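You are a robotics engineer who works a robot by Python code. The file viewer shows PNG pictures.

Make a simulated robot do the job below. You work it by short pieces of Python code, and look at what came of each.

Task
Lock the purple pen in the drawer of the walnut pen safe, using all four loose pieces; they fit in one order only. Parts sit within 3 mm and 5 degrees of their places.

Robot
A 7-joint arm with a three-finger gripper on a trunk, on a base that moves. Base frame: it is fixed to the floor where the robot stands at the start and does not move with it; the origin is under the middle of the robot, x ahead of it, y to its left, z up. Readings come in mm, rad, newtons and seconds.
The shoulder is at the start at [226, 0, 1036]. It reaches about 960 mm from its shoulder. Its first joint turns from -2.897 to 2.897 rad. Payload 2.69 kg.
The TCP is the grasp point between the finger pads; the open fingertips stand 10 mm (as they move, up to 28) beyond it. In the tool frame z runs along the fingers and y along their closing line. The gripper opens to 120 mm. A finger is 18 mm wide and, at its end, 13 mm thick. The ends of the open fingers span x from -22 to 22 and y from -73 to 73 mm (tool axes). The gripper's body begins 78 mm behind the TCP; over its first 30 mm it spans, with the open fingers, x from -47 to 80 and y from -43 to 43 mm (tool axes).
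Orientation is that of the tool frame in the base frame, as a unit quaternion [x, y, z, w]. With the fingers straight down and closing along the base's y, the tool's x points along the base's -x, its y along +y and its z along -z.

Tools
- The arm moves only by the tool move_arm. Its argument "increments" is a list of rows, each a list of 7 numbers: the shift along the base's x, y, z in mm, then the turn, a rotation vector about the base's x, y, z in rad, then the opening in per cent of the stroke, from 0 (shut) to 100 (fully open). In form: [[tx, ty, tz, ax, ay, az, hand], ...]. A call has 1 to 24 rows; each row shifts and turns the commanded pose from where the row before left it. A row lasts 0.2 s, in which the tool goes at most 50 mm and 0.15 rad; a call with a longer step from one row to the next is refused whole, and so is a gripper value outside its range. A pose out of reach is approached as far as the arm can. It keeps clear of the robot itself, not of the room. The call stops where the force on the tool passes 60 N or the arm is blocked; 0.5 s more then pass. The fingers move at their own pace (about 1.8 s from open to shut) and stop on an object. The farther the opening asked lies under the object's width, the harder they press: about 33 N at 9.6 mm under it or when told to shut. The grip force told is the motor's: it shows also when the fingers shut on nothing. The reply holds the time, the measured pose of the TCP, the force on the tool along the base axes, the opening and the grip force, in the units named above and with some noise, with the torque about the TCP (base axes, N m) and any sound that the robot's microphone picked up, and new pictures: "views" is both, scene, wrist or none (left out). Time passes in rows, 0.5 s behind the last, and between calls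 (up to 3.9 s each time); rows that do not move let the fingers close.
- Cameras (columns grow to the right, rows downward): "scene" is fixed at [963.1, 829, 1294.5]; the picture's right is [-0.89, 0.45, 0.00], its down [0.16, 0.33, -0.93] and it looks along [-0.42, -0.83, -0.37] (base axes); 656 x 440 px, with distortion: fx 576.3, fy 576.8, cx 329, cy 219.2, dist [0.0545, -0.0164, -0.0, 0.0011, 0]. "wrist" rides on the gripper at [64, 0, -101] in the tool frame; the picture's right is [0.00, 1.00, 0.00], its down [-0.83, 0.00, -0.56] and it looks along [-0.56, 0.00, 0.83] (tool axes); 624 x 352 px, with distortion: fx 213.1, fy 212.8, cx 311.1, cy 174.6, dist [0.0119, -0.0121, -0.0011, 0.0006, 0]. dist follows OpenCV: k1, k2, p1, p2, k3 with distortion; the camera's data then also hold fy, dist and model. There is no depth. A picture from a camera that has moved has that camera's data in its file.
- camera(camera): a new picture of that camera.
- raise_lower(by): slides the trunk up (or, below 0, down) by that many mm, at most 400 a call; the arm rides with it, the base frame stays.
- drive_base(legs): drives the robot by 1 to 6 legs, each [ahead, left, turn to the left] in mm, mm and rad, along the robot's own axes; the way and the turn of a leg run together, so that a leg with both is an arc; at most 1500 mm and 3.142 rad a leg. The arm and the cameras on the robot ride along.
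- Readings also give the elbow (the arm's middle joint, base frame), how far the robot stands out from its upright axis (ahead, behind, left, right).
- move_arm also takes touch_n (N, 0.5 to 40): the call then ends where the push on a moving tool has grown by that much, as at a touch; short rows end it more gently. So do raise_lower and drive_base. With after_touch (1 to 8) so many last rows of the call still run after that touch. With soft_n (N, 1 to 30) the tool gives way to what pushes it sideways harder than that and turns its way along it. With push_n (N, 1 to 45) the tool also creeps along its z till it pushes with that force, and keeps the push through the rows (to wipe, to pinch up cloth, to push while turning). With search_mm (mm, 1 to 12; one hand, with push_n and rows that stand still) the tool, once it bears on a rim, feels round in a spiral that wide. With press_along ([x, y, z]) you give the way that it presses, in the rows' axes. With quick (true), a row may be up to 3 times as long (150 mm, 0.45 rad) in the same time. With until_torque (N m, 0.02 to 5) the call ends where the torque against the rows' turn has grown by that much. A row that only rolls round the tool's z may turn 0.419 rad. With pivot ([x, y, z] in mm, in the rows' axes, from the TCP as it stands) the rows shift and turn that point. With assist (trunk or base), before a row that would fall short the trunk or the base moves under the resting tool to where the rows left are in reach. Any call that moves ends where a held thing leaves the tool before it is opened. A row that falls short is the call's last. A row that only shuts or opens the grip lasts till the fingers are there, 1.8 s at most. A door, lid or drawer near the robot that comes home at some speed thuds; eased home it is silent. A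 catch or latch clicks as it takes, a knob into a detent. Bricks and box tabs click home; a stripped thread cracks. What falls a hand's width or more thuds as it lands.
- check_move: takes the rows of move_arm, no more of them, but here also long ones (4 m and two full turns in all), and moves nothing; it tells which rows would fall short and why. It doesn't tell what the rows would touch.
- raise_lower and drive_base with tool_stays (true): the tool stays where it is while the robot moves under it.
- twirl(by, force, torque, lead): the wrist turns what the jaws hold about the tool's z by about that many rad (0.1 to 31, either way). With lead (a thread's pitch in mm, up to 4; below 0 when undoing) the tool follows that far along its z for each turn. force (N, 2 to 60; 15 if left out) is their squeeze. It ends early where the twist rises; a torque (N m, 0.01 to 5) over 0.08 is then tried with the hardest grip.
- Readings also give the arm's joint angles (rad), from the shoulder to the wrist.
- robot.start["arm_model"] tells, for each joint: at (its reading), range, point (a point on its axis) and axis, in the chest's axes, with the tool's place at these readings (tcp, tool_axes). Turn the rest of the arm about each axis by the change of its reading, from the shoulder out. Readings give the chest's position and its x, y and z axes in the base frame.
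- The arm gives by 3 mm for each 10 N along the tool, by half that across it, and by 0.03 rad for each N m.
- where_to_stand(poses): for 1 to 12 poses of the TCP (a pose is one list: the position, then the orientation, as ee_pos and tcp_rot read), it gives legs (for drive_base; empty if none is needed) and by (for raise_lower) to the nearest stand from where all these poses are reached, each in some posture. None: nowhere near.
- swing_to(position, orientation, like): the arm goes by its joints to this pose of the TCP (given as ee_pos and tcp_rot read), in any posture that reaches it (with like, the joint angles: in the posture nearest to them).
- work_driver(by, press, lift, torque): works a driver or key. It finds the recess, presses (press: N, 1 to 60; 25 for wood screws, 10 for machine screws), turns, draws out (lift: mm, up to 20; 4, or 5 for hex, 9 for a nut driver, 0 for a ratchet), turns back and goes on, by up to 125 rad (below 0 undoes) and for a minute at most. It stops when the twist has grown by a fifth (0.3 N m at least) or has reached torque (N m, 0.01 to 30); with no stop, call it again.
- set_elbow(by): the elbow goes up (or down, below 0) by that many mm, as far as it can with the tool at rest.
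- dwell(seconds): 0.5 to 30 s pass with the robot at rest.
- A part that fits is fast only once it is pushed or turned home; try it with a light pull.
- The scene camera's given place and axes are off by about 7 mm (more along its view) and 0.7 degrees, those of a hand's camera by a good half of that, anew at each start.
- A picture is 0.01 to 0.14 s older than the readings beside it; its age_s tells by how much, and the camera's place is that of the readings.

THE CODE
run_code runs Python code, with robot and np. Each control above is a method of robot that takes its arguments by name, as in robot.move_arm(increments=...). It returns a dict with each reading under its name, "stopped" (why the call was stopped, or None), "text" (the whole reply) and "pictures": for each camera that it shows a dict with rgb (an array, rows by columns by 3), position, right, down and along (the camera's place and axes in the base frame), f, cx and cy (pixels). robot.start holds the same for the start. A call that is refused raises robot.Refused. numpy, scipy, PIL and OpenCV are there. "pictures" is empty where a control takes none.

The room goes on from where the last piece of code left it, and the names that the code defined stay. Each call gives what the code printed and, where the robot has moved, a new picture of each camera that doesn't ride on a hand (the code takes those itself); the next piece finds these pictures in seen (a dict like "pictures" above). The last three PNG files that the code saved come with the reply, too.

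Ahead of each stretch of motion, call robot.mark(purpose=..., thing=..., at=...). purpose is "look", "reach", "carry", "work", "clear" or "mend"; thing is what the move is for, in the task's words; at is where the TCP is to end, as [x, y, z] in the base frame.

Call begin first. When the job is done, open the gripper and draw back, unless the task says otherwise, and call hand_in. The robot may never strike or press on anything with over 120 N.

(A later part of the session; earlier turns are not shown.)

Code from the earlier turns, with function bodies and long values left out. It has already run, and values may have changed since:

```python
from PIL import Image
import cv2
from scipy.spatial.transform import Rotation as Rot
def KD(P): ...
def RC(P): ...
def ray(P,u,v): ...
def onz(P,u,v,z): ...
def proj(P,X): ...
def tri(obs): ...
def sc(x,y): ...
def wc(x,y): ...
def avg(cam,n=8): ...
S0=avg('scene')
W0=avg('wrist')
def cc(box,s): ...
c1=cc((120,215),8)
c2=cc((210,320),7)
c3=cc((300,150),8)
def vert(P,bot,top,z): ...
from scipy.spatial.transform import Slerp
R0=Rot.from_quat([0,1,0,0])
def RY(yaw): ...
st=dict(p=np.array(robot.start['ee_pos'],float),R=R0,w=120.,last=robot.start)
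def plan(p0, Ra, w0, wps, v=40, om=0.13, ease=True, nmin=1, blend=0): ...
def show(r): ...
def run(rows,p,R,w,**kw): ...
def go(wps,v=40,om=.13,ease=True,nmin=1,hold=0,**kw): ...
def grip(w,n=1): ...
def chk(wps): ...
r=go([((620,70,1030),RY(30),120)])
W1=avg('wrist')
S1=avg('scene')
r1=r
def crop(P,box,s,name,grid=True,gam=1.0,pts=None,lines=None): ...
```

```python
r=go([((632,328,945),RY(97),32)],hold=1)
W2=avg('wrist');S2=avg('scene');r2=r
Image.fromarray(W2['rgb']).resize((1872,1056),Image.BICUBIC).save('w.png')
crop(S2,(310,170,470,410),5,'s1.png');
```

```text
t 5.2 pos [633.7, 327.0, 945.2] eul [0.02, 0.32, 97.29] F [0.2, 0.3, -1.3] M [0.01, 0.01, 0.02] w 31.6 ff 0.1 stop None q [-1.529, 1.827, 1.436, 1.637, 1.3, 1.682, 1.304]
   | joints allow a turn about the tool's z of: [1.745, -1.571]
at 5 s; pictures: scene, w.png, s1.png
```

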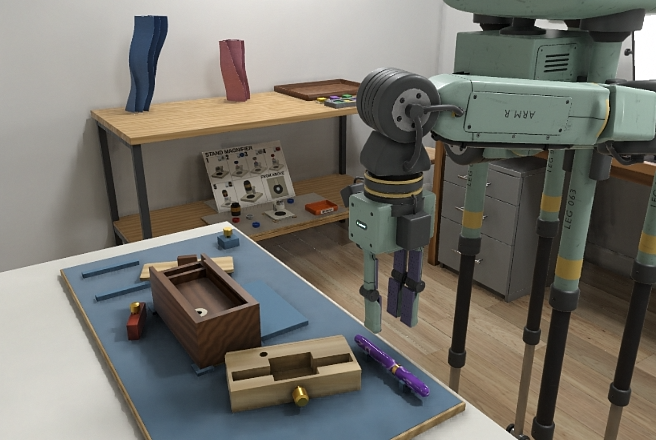

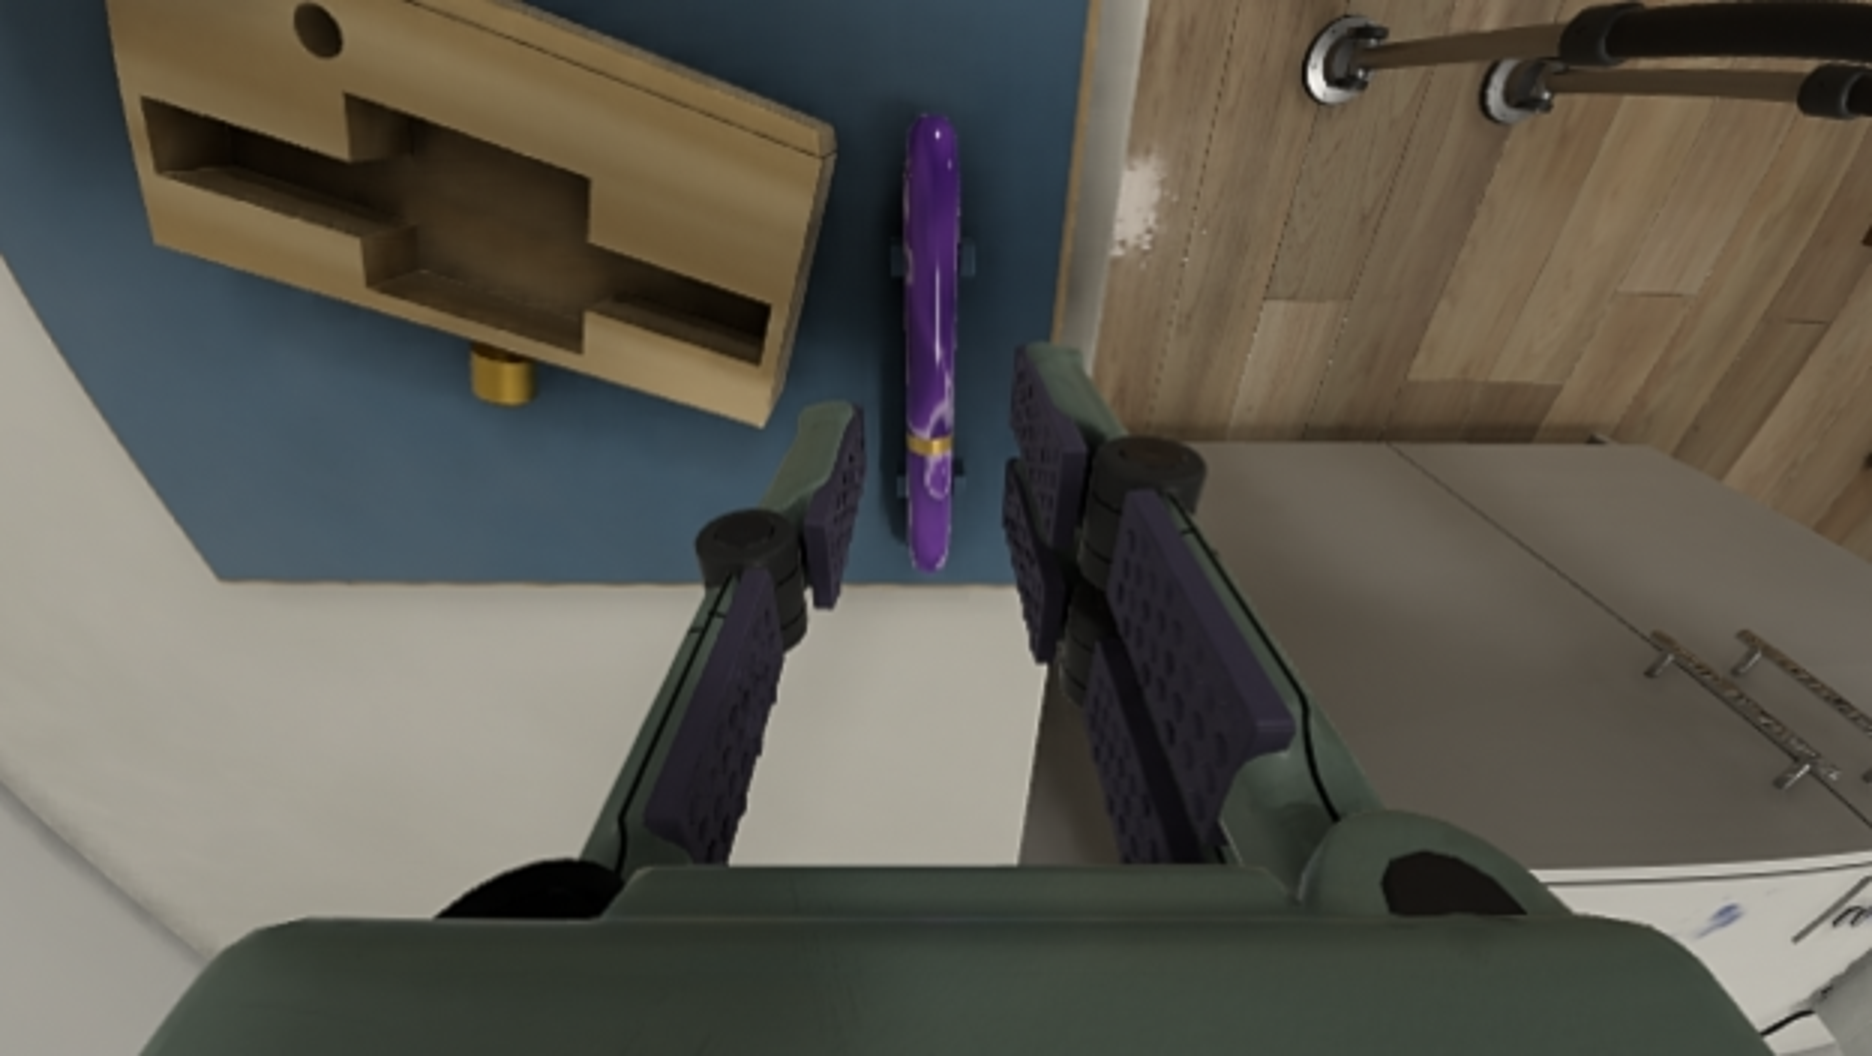

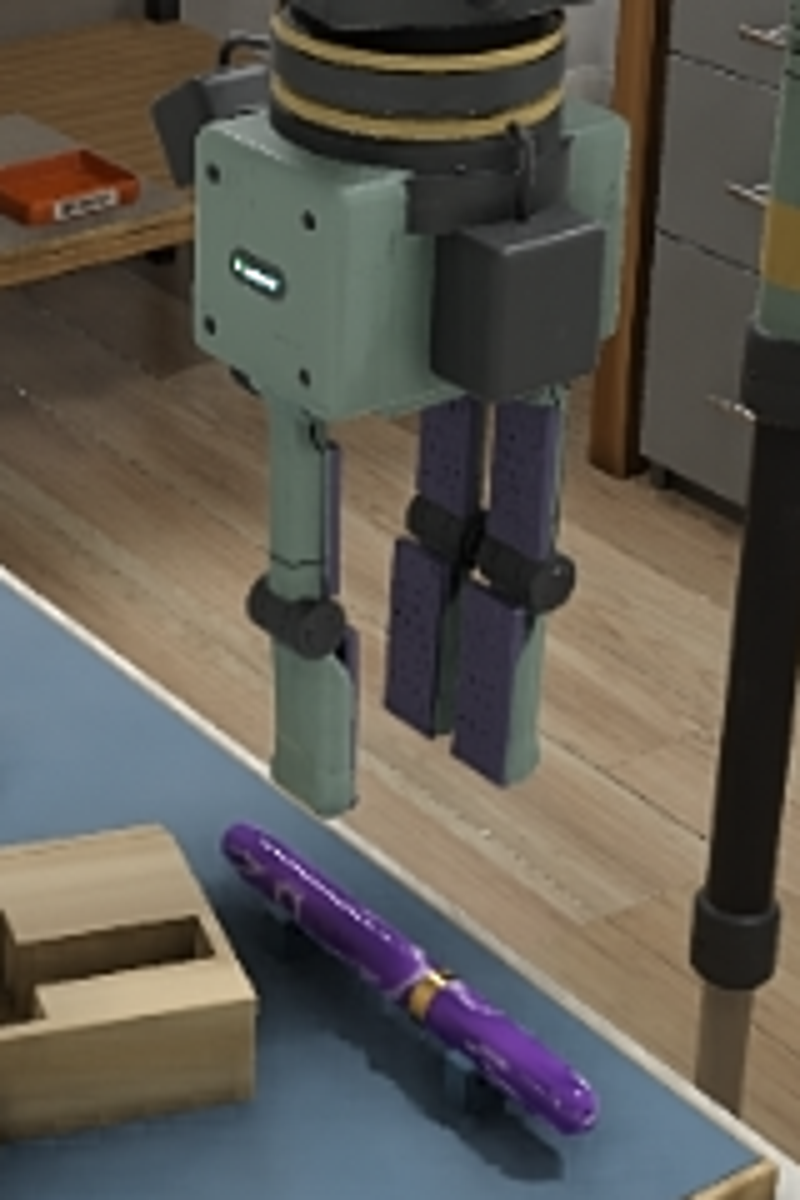

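```python
crop(W2,(30,0,290,150),7,'w1.png',gam=.7)
crop(W2,(250,30,380,230),7,'w2.png',gam=.7)
crop(S2,(345,265,440,405),10,'s1.png',gam=.7);
print(robot.camera(camera='wrist').keys())
np.set_printoptions(precision=4,suppress=True)
for W,r in [(W0,robot.start),(W1,r1),(W2,r2)]:
    R=Rot.from_quat(r['tcp_rot']); print(r['tcp_rot'],R.inv().apply(W['position']-np.array(r['ee_pos'])),R.inv().apply(RC(W)).ravel())
print([robot.camera(camera='wrist')['pictures']['wrist']['position'] for i in range(4)])
print([robot.camera(camera='wrist')['pictures']['wrist']['along'] for i in range(4)])
```

```text
dict_keys(['stopped', 'text', 'taken', 'pictures'])
[0.0, 1.0, 0.0, 0.0] [  62.8    0.1 -102.9] [ 0.0035  1.     -0.0015 -0.8316  0.0021 -0.5553 -0.5553  0.0031  0.8317]
[-0.259, 0.966, 0.002, -0.003] [  65.3707   -0.4189 -101.2938] [ 0.0034  1.      0.0005 -0.8302  0.0031 -0.5574 -0.5575  0.0013  0.8302]
[0.751, -0.661, 0.002, 0.002] [  65.0499   -0.3808 -101.7347] [ 0.002   1.0001  0.001  -0.8291  0.0023 -0.5592 -0.5592  0.0003  0.8291]
[array([ 642.3,  263.1, 1047.3]), array([ 642.3,  263.1, 1047.3]), array([ 642.3,  263.1, 1047.3]), array([ 642.3,  263.1, 1047.3])]
[array([-0.071 ,  0.5499, -0.8322]), array([-0.071 ,  0.5499, -0.8322]), array([-0.071 ,  0.5499, -0.8322]), array([-0.071 ,  0.5499, -0.8322])]
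at 5 s; pictures: w1.png, w2.png, s1.png
```

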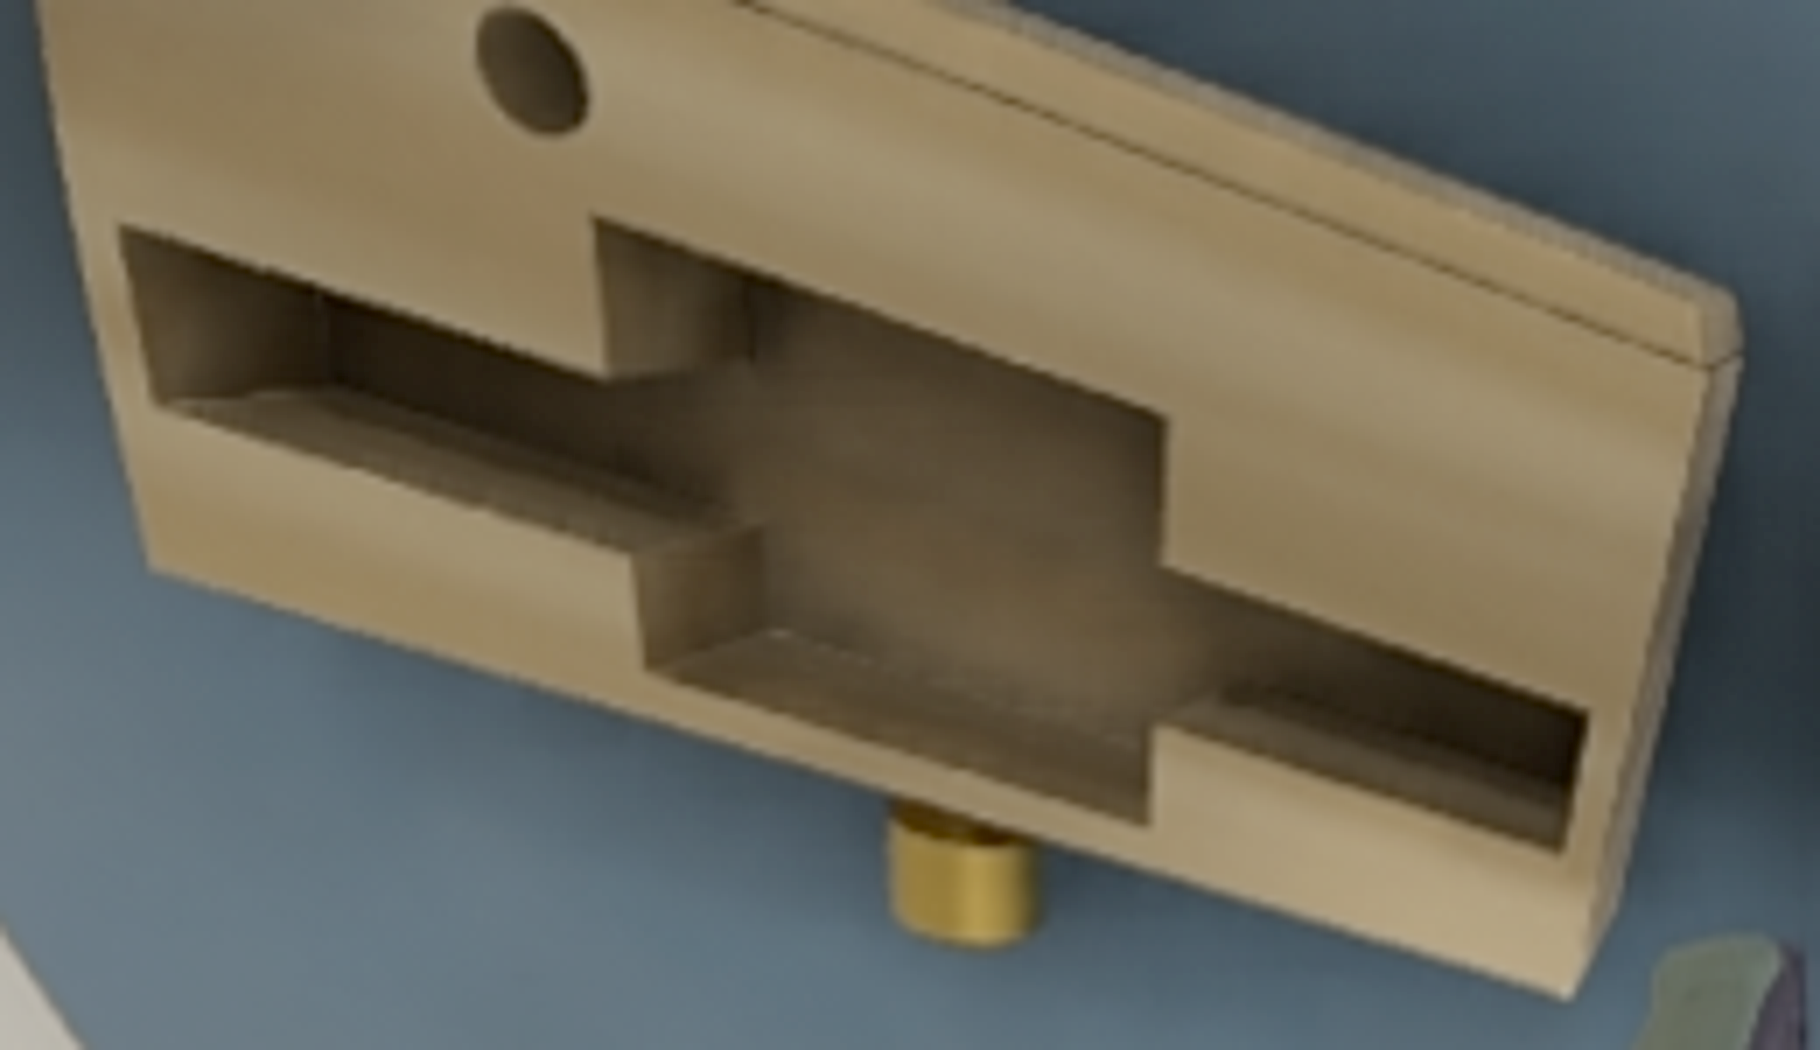

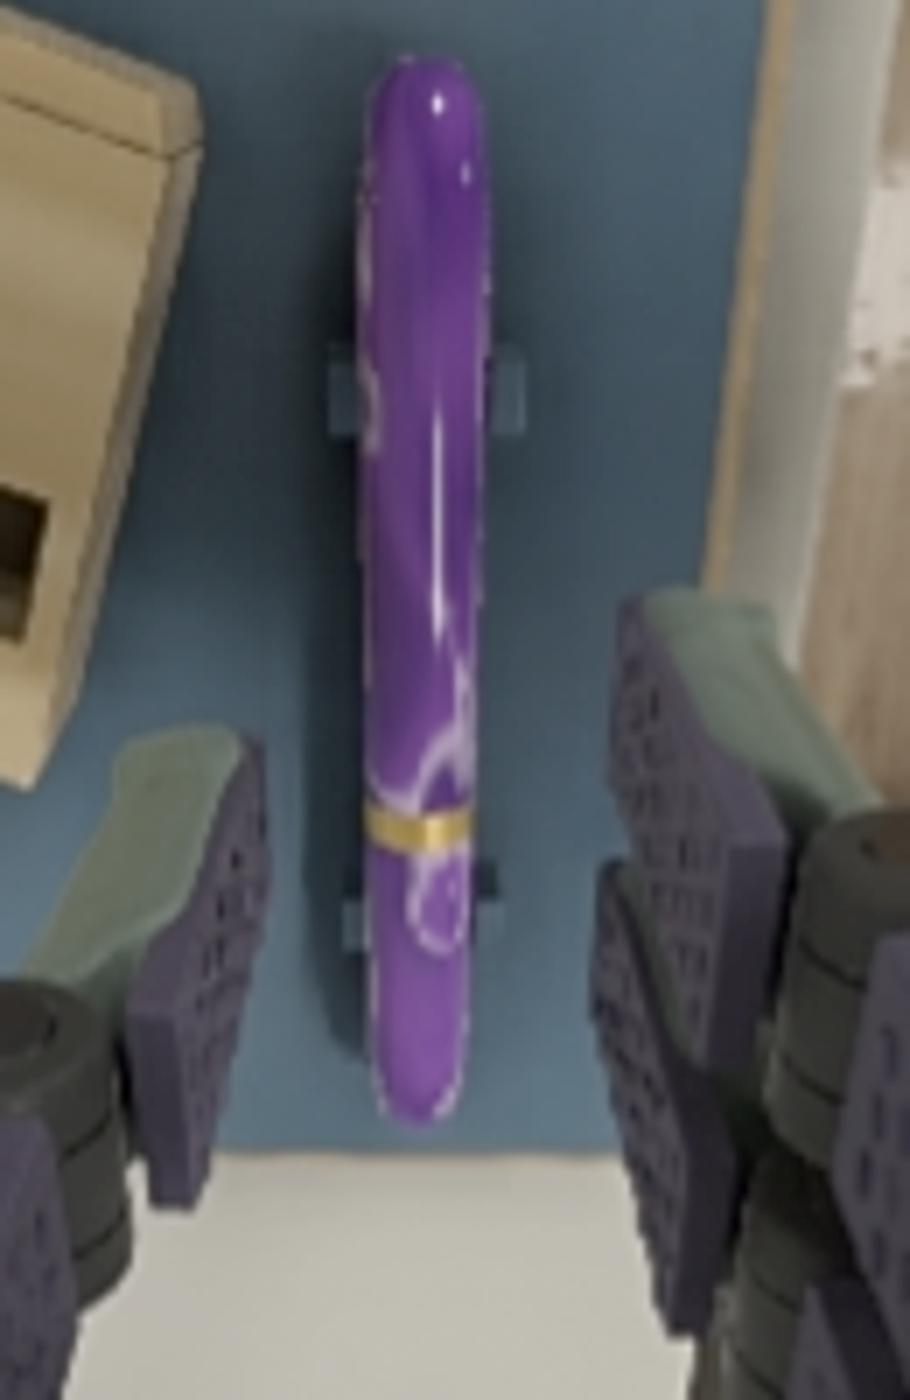

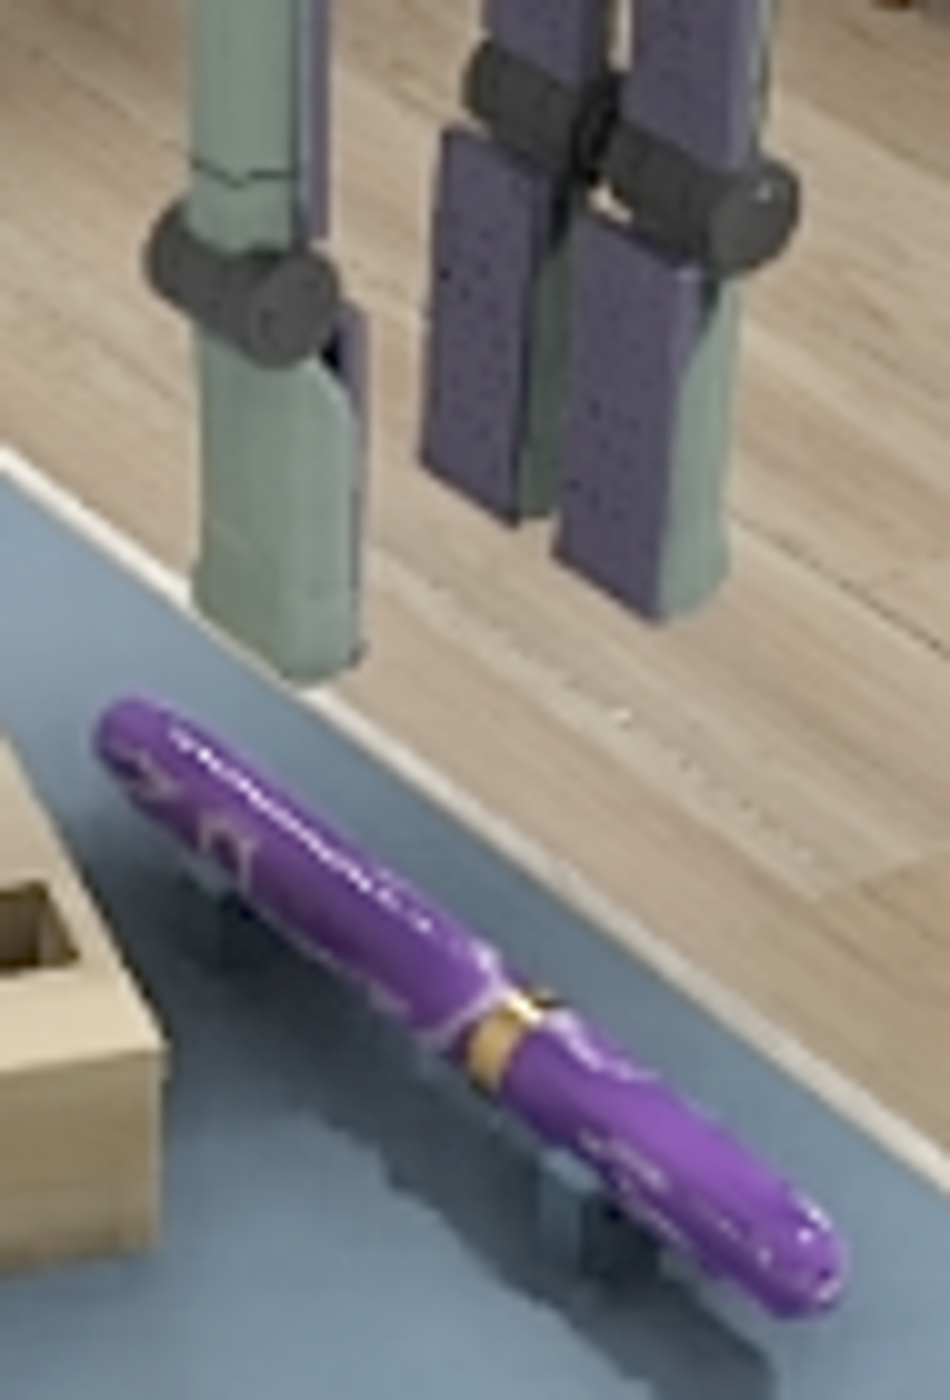

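```python
def tiles(items,name,h=12,s=14,cols=4,gam=.7):
    T=[]
    for P,(u,v) in items:
        box=(u-h,v-h,u+h,v+h);a=crop(P,box,s,None,gam=gam);a[:2]=255;a[:,:2]=255;T.append(a)
    while len(T)%cols:T.append(np.zeros_like(T[0]))
    Image.fromarray(np.vstack([np.hstack(T[i:i+cols]) for i in range(0,len(T),cols)])).save(name)
    def f(x,y):
        i=int(y//(2*h*s))*cols+int(x//(2*h*s));u,v=items[i][1]
        return (u-h+(x%(2*h*s)+.5)/s-.5,v-h+(y%(2*h*s)+.5)/s-.5)
    return f
t1=tiles([(S0,(61,270)),(S0,(464,403)),(W1,(390,282)),(W2,(73,193)),(W1,(118,70)),(W1,(143,72)),(W1,(125,172)),(W0,(609,140)),(W1,(186,106)),(W1,(228,141)),(W1,(141,172)),(S0,(137,261))],'t.png')
```

```text
at 5 s; pictures: t.png
```

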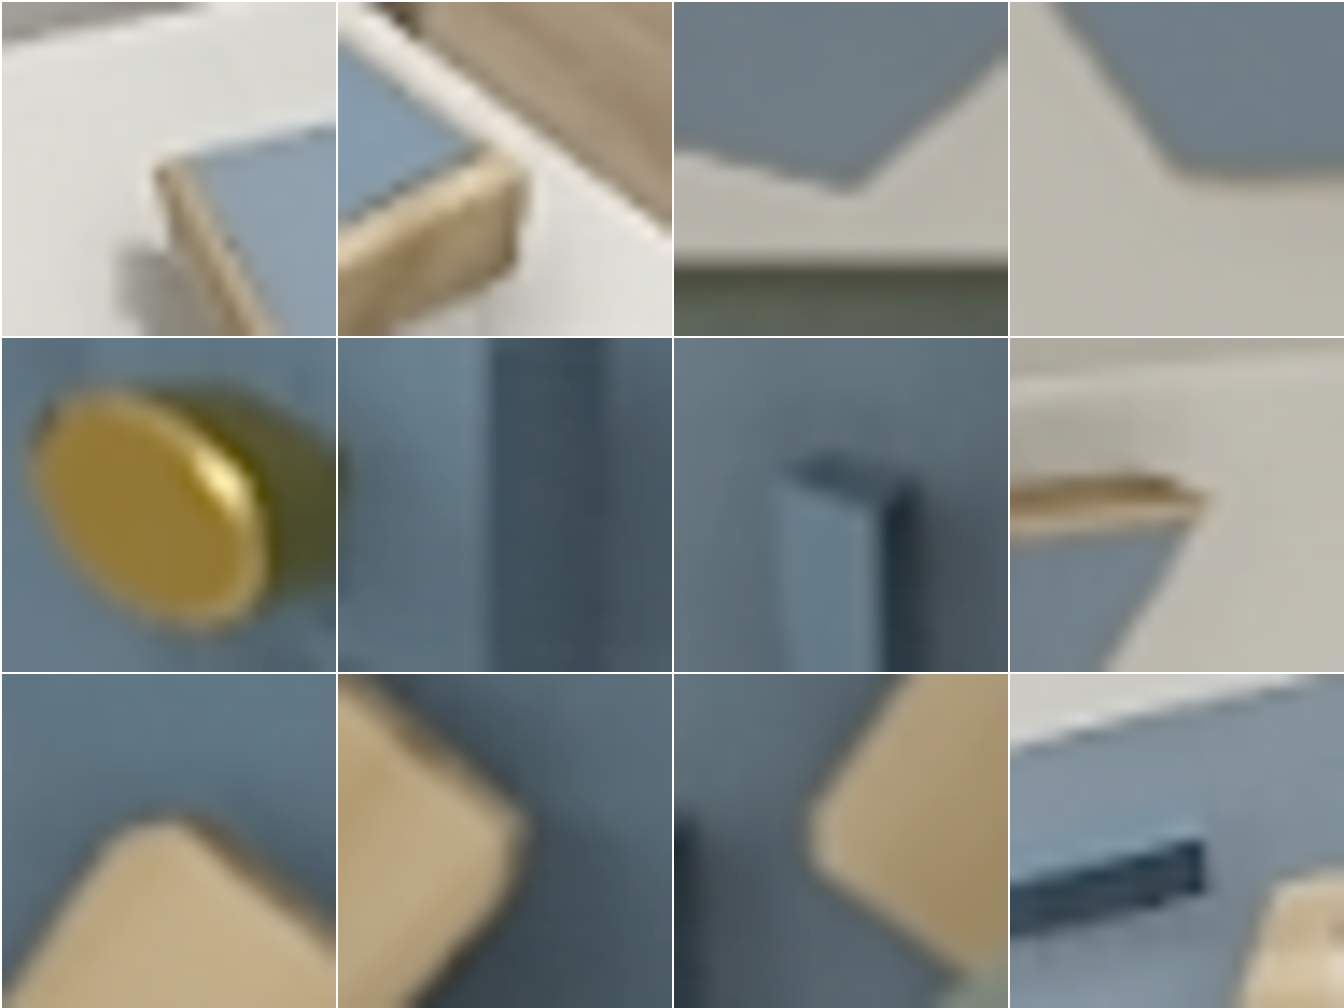

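```python
from scipy.optimize import least_squares
np.set_printoptions(precision=2,suppress=True)
V=dict(S=S0,W0=W0,W1=W1,W2=W2)
OBS=[]
def add(view,f,**pts):
    for k,p in pts.items(): OBS.append((view,k,np.array(f(*p))))
add('S',c2,da=(148,503),db=(1059,346),dh=(376,239),s1=(152,366),s2=(162,428),s3=(1000,288),s4=(980,232),p1=(408,271),p2=(706,224),p3=(764,374),p4=(448,428),q1=(419,321),q4=(438,383),q2=(724,272),q3=(747,331),apL=(687,8))
add('W2',cc((30,0),7),da=(148,567),db=(1570,1001),dh=(533,70),s1=(119,224),s2=(156,405),s3=(1563,855),s4=(1590,712),p1=(592,213),p2=(1169,416),p3=(1150,828),p4=(646,668),q1=(608,379),q4=(632,555),q2=(1163,567),q3=(1153,722))
add('W1',cc((330,170),9),da=(328,826),dh=(310,592),s1=(240,745),s2=(288,777),p2=(580,463),p3=(712,570),p4=(500,698))
add('S',c1,sRL=(612,865),sFL=(1113,704),sFR=(672,306),sRR=(235,415),sh=(636,778),iFL=(1027,702),apR=(1128,519),pin=(861,106),mNR=(915,112))
add('W1',cc((205,125),8),sRL=(968,1165),sFL=(1155,918),sRR=(103,950),sh=(748,931),iFL=(1090,952),apL=(1241,372),apR=(502,90))
add('S',t1,mFR=(180,160),mNL=(488,148));add('W1',t1,mFL=(850,189),pin=(146,512));add('W2',t1,mFL=(1180,174));add('W0',t1,mNL=(1197,519))
add('W0',c3,mNR=(86,177),mFR=(180,884),sRR=(888,862),pin=(349,345))
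# tool frame from reported camera
Mrot=np.array([[0.003,1,0],[-0.8303,0.0025,-0.5573],[-0.5573,0.0016,0.8303]]);Mrot=Rot.from_matrix(Mrot).as_matrix();Mpos=np.array([64.3,-0.2,-101.4])
def toolof(W):
    Rt=Rot.from_matrix(RC(W).T@Mrot).as_matrix();return np.array(W['position'])-Rt@Mpos,Rt
def corr(P,x):
    Q=dict(P);R=Rot.from_matrix(RC(P)).as_matrix();Q['position']=np.array(P['position'])+R.T@x[:3];R=Rot.from_rotvec(x[3:6]*np.pi/180).as_matrix()@R
    Q['right'],Q['down'],Q['along']=R;return Q
# finger obs: (view, toolview, x, yside, 'tip'/'top', pix)
cs=cc((345,265),10);cw=cc((250,30),7);c3x=cc((0,0),3)
FO=[('S','W2',22,1,0,cs(418,463)),('S','W2',4,1,0,cs(512,527)),('S','W2',-4,1,0,cs(552,556)),('S','W2',-22,1,0,cs(652,626)),('S','W2',22,1,1,cs(443,133)),('S','W2',-22,1,1,cs(678,275)),
('W2','W2',22,1,0,cw(620,598)),('W2','W2',4,1,0,cw(607,790)),('W2','W2',-4,1,0,cw(598,866)),('W2','W2',-22,1,0,cw(590,1012)),('W2','W2',22,1,1,cw(730,846)),('W2','W2',-22,1,1,cw(672,1336)),('W2','W2',9,-1,0,cw(263,738)),('W2','W2',-9,-1,0,cw(272,900)),('W2','W2',9,-1,1,cw(175,1018)),('W2','W2',-9,-1,1,cw(193,1210))]
WID=dict(W2=31.6)
def BA(verbose=True):
    names=sorted({o[1] for o in OBS});X0=[tri([(V[v],*p) for v,k,p in OBS if k==n])[0] for n in names]
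    wv=[v for v in V if v!='S']
    def unpack(x):
        C={'S':corr(V['S'],x[:6])}
        for i,v in enumerate(wv): C[v]=corr(corr(V[v],x[14+6*i:20+6*i]),x[6:12])
        return C,dict(zip(names,x[14+6*len(wv):].reshape(-1,3)))
    def res(x):
        C,X=unpack(x);r=[]
        for v in V:
            o=[(k,p) for vv,k,p in OBS if vv==v]
            if o: r.append(((proj(C[v],[X[k] for k,p in o])-np.array([p for k,p in o]))/.35).ravel())
        for v,tv,fx,sd,top,p in FO:
            i=wv.index(tv);t,Rt=toolof(corr(V[tv],x[14+6*i:20+6*i]));r.append((proj(C[v],t+Rt@[fx,sd*WID[tv]/2,x[12]-top*x[13]])[0]-p)/.8)
        r.append(x[:3]/[6,6,10]);r.append(x[3:6]/.6);r.append(x[6:9]/3);r.append(x[9:12]/.35)
        r.append((x[14:14+6*len(wv)].reshape(-1,6)/[.5,.5,.5,.08,.08,.08]).ravel())
        for g in PL:
            z=np.array([X[k][2] for k in g if k in X]);r.append((z-z.mean())/.15)
        return np.concatenate(r)
    x0=np.r_[np.zeros(12),28,40,np.zeros(6*len(wv)),np.ravel(X0)]
    s=least_squares(res,x0,loss='soft_l1',f_scale=1.5);C,X=unpack(s.x)
    if verbose:
        print('scene',s.x[:6],'wrist',s.x[6:12],'tip',s.x[12:14]);print(s.x[14:14+6*len(wv)].reshape(-1,6))
        for n in names: print(n,X[n],[(v,(proj(C[v],X[n])[0]-p).round(1).tolist()) for v,k,p in OBS if k==n])
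        for v,tv,fx,sd,top,p in FO:
            i=wv.index(tv);t,Rt=toolof(corr(V[tv],s.x[14+6*i:20+6*i]));print(v,fx,sd,top,(proj(C[v],t+Rt@[fx,sd*WID[tv]/2,s.x[12]-top*s.x[13]])[0]-p))
    return s.x,C,X
PL=[['da','db','dh','s1','s2','s3','s4','p1','p2','p3','p4','q1','q2','q3','q4'],['sRL','sFL','sRR','iFL'],['mNR','mFR','mNL','mFL'],['apL','apR']]
OBS=[o for o in OBS if o[1]!='sFR']
xb,C,X=BA()
```

```text
scene [ 1.17  0.44  2.47  0.43  0.01 -0.23] wrist [-1.    0.65  0.12 -0.17 -0.15 -0.02] tip [26.6  46.32]
[[ 0.29 -0.06  0.07 -0.01 -0.04  0.04]
 [-0.71  0.1  -0.22  0.02  0.1  -0.04]
 [ 0.19  0.11  0.24 -0.01 -0.03 -0.01]]
apL [677.72 192.01 859.12] [('S', [0.2, -0.1]), ('W1', [-0.2, 0.2])]
apR [694.51  47.07 859.15] [('S', [-0.1, 0.1]), ('W1', [0.1, -0.1])]
da [827.82 315.99 881.37] [('S', [-0.7, -0.1]), ('W2', [0.3, 0.1]), ('W1', [-0.2, -0.4])]
db [680.77 346.75 881.32] [('S', [0.1, 0.1]), ('W2', [-0.0, -0.1])]
dh [771.03 267.56 881.3 ] [('S', [0.1, 0.1]), ('W2', [-0.1, -0.0]), ('W1', [0.1, -0.0])]
iFL [768.88 211.05 922.19] [('S', [-0.2, 0.2]), ('W1', [0.1, -0.3])]
mFL [899.13 454.03 851.94] [('W1', [0.1, 0.3]), ('W2', [0.1, -0.1])]
mFR [ 973.03 -154.74  851.93] [('S', [-0.1, -0.1]), ('W0', [0.1, -0.1])]
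mNL [586.46 415.22 851.96] [('S', [0.0, 0.1]), ('W0', [-0.1, -0.1])]
mNR [ 662.33 -190.6   851.93] [('S', [-0.1, -0.2]), ('W0', [0.1, -0.1])]
p1 [769.31 278.32 881.28] [('S', [0.1, -0.0]), ('W2', [-0.0, 0.0])]
p2 [718.56 288.87 881.29] [('S', [-0.1, -0.1]), ('W2', [0.0, 0.0]), ('W1', [0.0, 0.0])]
p3 [727.5  331.35 881.29] [('S', [0.1, 0.1]), ('W2', [-0.1, -0.2]), ('W1', [0.4, 0.0])]
p4 [778.2  320.57 881.25] [('S', [0.4, -0.1]), ('W2', [-0.1, 0.1]), ('W1', [-0.4, 0.2])]
pin [ 694.37 -121.32  884.57] [('S', [0.4, 0.4]), ('W1', [-0.2, 0.1]), ('W0', [0.0, 0.2])]
q1 [772.54 292.39 881.28] [('S', [0.2, 0.0]), ('W2', [-0.1, -0.0])]
q2 [721.46 303.06 881.29] [('S', [0.1, -0.0]), ('W2', [-0.0, -0.0])]
q3 [725.09 319.36 881.28] [('S', [-0.1, -0.1]), ('W2', [0.0, 0.0])]
q4 [775.73 308.91 881.26] [('S', [0.1, -0.1]), ('W2', [-0.1, 0.0])]
s1 [816.12 283.57 881.31] [('S', [0.0, 0.0]), ('W2', [0.0, 0.0]), ('W1', [-0.3, 0.0])]
s2 [819.61 299.63 881.29] [('S', [-0.0, 0.0]), ('W2', [0.0, -0.0]), ('W1', [0.1, 0.1])]
s3 [681.37 328.46 881.3 ] [('S', [0.5, 0.0]), ('W2', [-0.2, -0.1])]
s4 [677.84 312.11 881.28] [('S', [-0.6, -0.1]), ('W2', [0.2, 0.1])]
sFL [756.31 216.86 922.08] [('S', [0.1, -0.2]), ('W1', [-0.0, 0.3])]
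sRL [839.   227.94 922.15] [('S', [0.0, 0.1]), ('W1', [-0.1, 0.0])]
sRR [860.78  50.24 922.14] [('S', [-0.1, -0.0]), ('W1', [-0.1, -0.1]), ('W0', [0.3, 0.0])]
sh [821.36 165.44 898.82] [('S', [-0.2, -0.1]), ('W1', [0.3, -0.2])]
S 22 1 0 [-0.4  -0.09]
S 4 1 0 [-0.4  -0.01]
S -4 1 0 [-0.11  0.06]
S -22 1 0 [-0.14 -0.07]
S 22 1 1 [-1.59 -0.31]
S -22 1 1 [-0.77  0.49]
W2 22 1 0 [ 0.14 -0.21]
W2 4 1 0 [-0.09 -0.51]
W2 -4 1 0 [ 0.37 -0.53]
W2 -22 1 0 [-0.17  0.69]
W2 22 1 1 [-3.91 -0.86]
W2 -22 1 1 [-4.16  1.73]
W2 9 -1 0 [ 0.43 -0.34]
W2 -9 -1 0 [0.64 0.94]
W2 9 -1 1 [ 4.03 -0.38]
W2 -9 -1 1 [4.31 1.58]
at 5 s; pictures: none, as the robot has not moved
```

```python
FO=[(v,tv,fx,sd*(1+1.9/15.8*top),top,p) for v,tv,fx,sd,top,p in FO]
xb,C,X=BA(False);print(xb[:14]);print(xb[14:32].reshape(-1,6))
for k in X: print(k,X[k],end='; ')
print()
def CW(W): return corr(W,xb[6:12])
def CS(S): return corr(S,xb[:6])
print('tool W2',toolof(W2)[0],toolof(corr(W2,xb[26:32]))[0])
# pen silhouette points
sil=[(C['W2'],cw(*p)) for p in [(357,300),(492,300),(360,500),(485,500),(364,700),(478,700),(366,830),(474,830),(369,980),(470,980)]]+[(C['S'],cs(*p)) for p in [(300,795),(260,897),(420,893),(380,1003),(650,1073),(600,1178)]]
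def res(x):
    A=np.array([x[0],330,x[1]]);u=np.array([np.cos(x[2]),np.sin(x[2]),0]);r=[]
    for P,p in sil:
        o,d=ray(P,*p);n=np.cross(d,u);n/=np.linalg.norm(n);r.append(abs((A-o)@n)-x[3])
    return r
s=least_squares(res,[634,870,1.69,7]);print(s.x,np.degrees(s.x[2]),s.fun)
A=np.array([s.x[0],330,s.x[1]]);u=np.array([np.cos(s.x[2]),np.sin(s.x[2]),0])
for P,p in [(C['W2'],cw(425,57)),(C['W2'],cw(418,1130)),(C['S'],cs(130,737)),(C['S'],cs(795,1268))]: print(onz(P,*p,A[2]),(onz(P,*p,A[2])-A)@u)
# pocket floor
print('floor',[ (lambda o,d:o+d*(((X[k]-o)[:2]@d[:2])/(d[:2]@d[:2])))(*ray(C['W2'],*cc((30,0),7)(*p))) for k,p in [('q4',(762,525)),('p4',(770,630)),('s2',(330,385))]])
```

```text
[ 0.95  0.09  1.66  0.46 -0.02 -0.27 -0.96  0.32  0.03 -0.14 -0.14 -0.04
 27.04 45.93]
[[ 0.22 -0.11  0.04 -0.03 -0.04  0.04]
 [-0.77  0.07 -0.16  0.01  0.11 -0.04]
 [ 0.14  0.21  0.23  0.01 -0.05 -0.01]]
apL [677.68 191.94 858.83]; apR [694.41  46.88 858.86]; da [827.97 315.89 881.11]; db [680.79 346.79 881.05]; dh [771.11 267.43 881.04]; iFL [768.89 210.9  922.03]; mFL [899.36 454.06 851.74]; mFR [ 973.11 -155.12  851.75]; mNL [586.57 415.61 851.76]; mNR [ 662.13 -190.68  851.73]; p1 [769.4  278.2  881.02]; p2 [718.6  288.78 881.02]; p3 [727.57 331.33 881.03]; p4 [778.32 320.5  880.99]; pin [ 694.14 -121.5   884.45]; q1 [772.64 292.29 881.02]; q2 [721.52 303.   881.02]; q3 [725.16 319.32 881.02]; q4 [775.84 308.83 881.  ]; s1 [816.24 283.44 881.05]; s2 [819.75 299.52 881.03]; s3 [681.39 328.46 881.03]; s4 [677.85 312.08 881.02]; sFL [756.31 216.72 921.92]; sRL [839.11 227.75 921.99]; sRR [860.81  49.98 921.99]; sh [821.43 165.23 898.64]; 
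tool W2 [634.1  326.53 945.68] [633.82 326.8  945.62]
[635.04 867.16   1.69   7.03] 96.84503329490343 [ 0.36  0.38  0.35  0.29  0.22  0.18  0.2   0.18  0.08  0.25 -0.22 -0.76
 -0.59  0.01 -0.5  -0.44]
[642.8  266.65 867.16] -63.82391169784103
[626.2  403.3  867.16] 73.83237208258411
[643.16 272.11 867.16] -58.4483674326169
[627.7  397.73 867.16] 68.11803313943477
floor [array([775.77, 309.03, 860.88]), array([778.19, 320.8 , 861.07]), array([819.69, 299.79, 860.97])]
at 5 s; pictures: none, as the robot has not moved
```

```python
def look():
    W=avg('wrist',6);S=avg('scene',6);t,Rt=toolof(W)
    print('camTCP',t,'eul',(Rot.from_matrix(Rt)*R0.inv()).as_euler('xyz',degrees=True),'cmd',st['p'],'err',t-st['p'])
    return W,S
r=go([(st['p']+[.6,7.5,-30],RY(96.8),28),(st['p']+[.6,7.5,-55.6],None,24)],v=22)
r=grip(9.5,2)
W3,S3=look()
crop(W3,(150,0,470,300),4,'w.png',gam=.7);crop(S3,(330,280,450,410),8,'s.png',gam=.7);
```

```text
t 6.6 pos [634.6, 335.3, 889.7] eul [0.09, 0.08, 96.65] F [0.3, 0.8, -1.0] M [-0.04, -0.02, 0.03] w 23.1 ff 0.1 stop None q [-1.534, 1.758, 1.511, 1.665, 1.377, 1.613, 1.314]
   | joints allow a turn about the tool's z of: [1.571, -2.967]
t 7.6 pos [634.3, 335.5, 890.1] eul [0.17, 0.15, 96.81] F [-3.0, -0.4, 0.6] M [-0.02, 0.07, 0.04] w 14.1 ff 15.2 stop None q [-1.534, 1.758, 1.511, 1.665, 1.375, 1.614, 1.312]
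   | mean force: [-1.16, -0.32, -0.03] | joints allow a turn about the tool's z of: [1.571, -2.967]
camTCP [634.3  334.76 891.14] eul [ 0.19  0.23 96.89] cmd [632.6 335.5 889.4] err [ 1.7  -0.74  1.74]
at 8 s; pictures: scene, w.png, s.png
```

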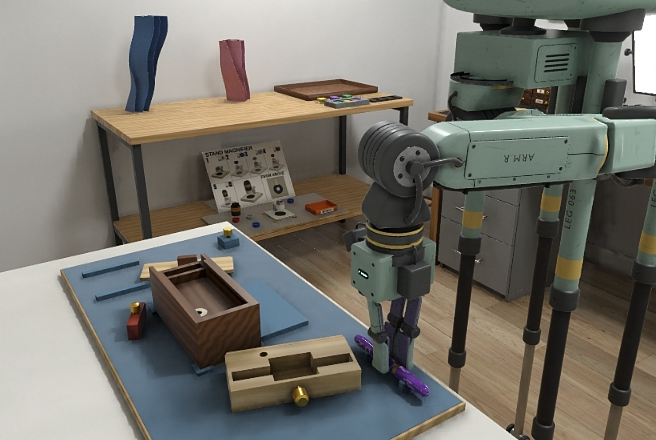

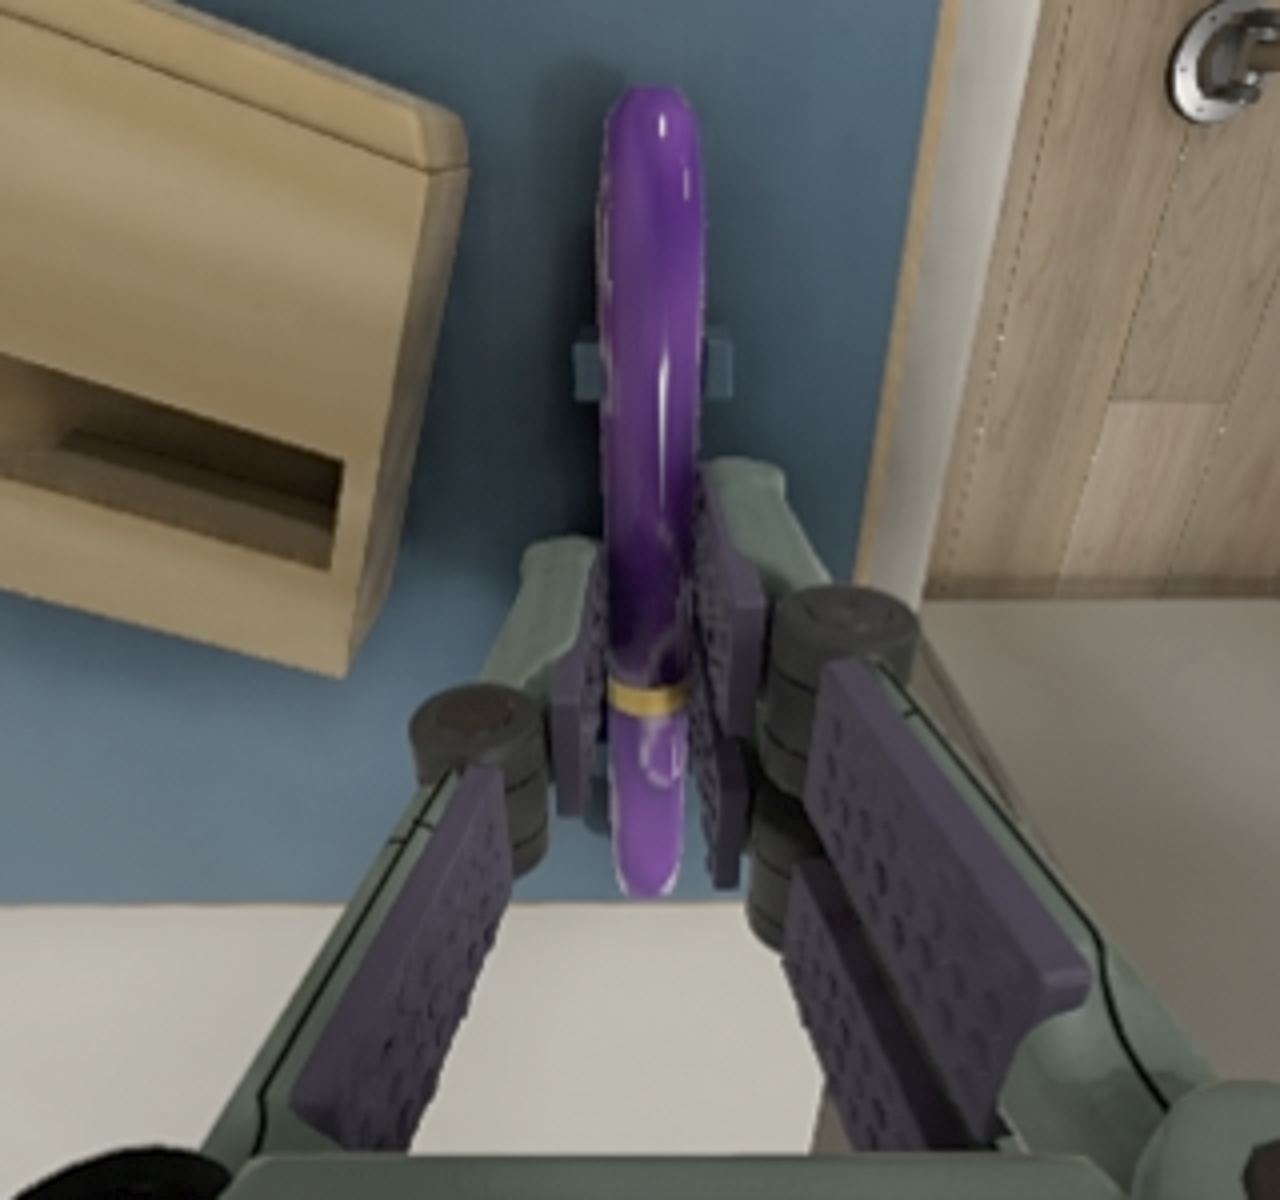

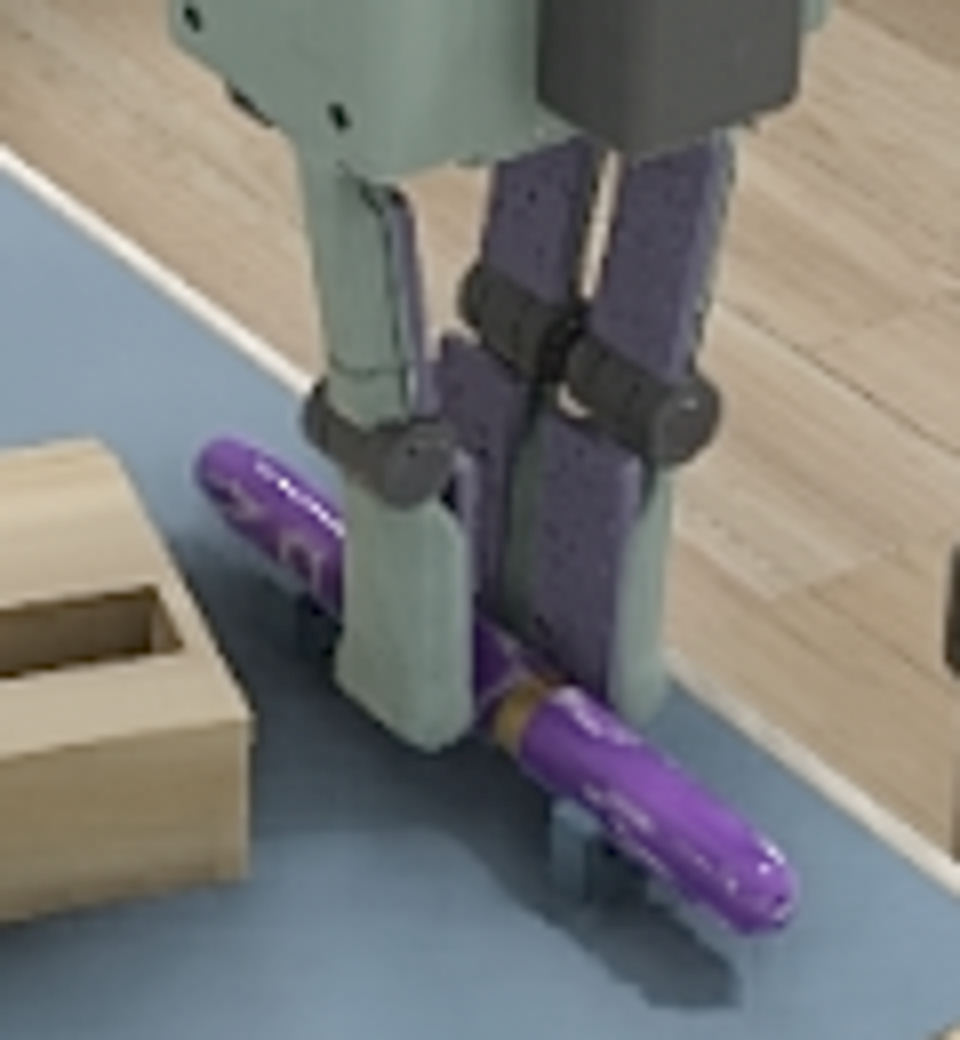

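```python
robot.mark(purpose='carry',thing='purple pen',at=[748.7,305.3,892])
off=np.array([1.7,-.7,1.2])
r=go([(st['p']+[0,0,30],None,None),((660,328,932),RY(113),None),((735,308,928),RY(163),None),(np.array([748.3,305.4,917])-off,RY(168.2),None)],v=30,hold=1)
W4,S4=look()
def segs(names,close=True,XX=None):
    XX=XX or X;P=[XX[n] for n in names];return list(zip(P,P[1:]+P[:1]))
L=segs(['s1','q1','p1','p2','q2','s4','s3','q3','p3','p4','q4','s2'])
crop(CW(W4),(200,0,420,260),5,'w.png',gam=.7,lines=L);crop(CS(S4),(210,290,380,420),8,'s.png',gam=.7);
```

```text
t 10.9 pos [749.2, 305.9, 916.4] eul [-0.13, 0.1, 168.18] F [1.3, -0.5, -0.9] M [0.05, 0.02, -0.03] w 14.1 ff 15.0 stop None q [-1.189, 1.852, 1.625, 1.293, 1.288, 1.597, 0.105]
   | joints allow a turn about the tool's z of: [2.793, -3.142]
camTCP [749.63 304.63 916.91] eul [ -0.06   0.17 168.26] cmd [746.6 306.1 915.8] err [ 3.03 -1.47  1.11]
at 11 s; pictures: scene, w.png, s.png
```

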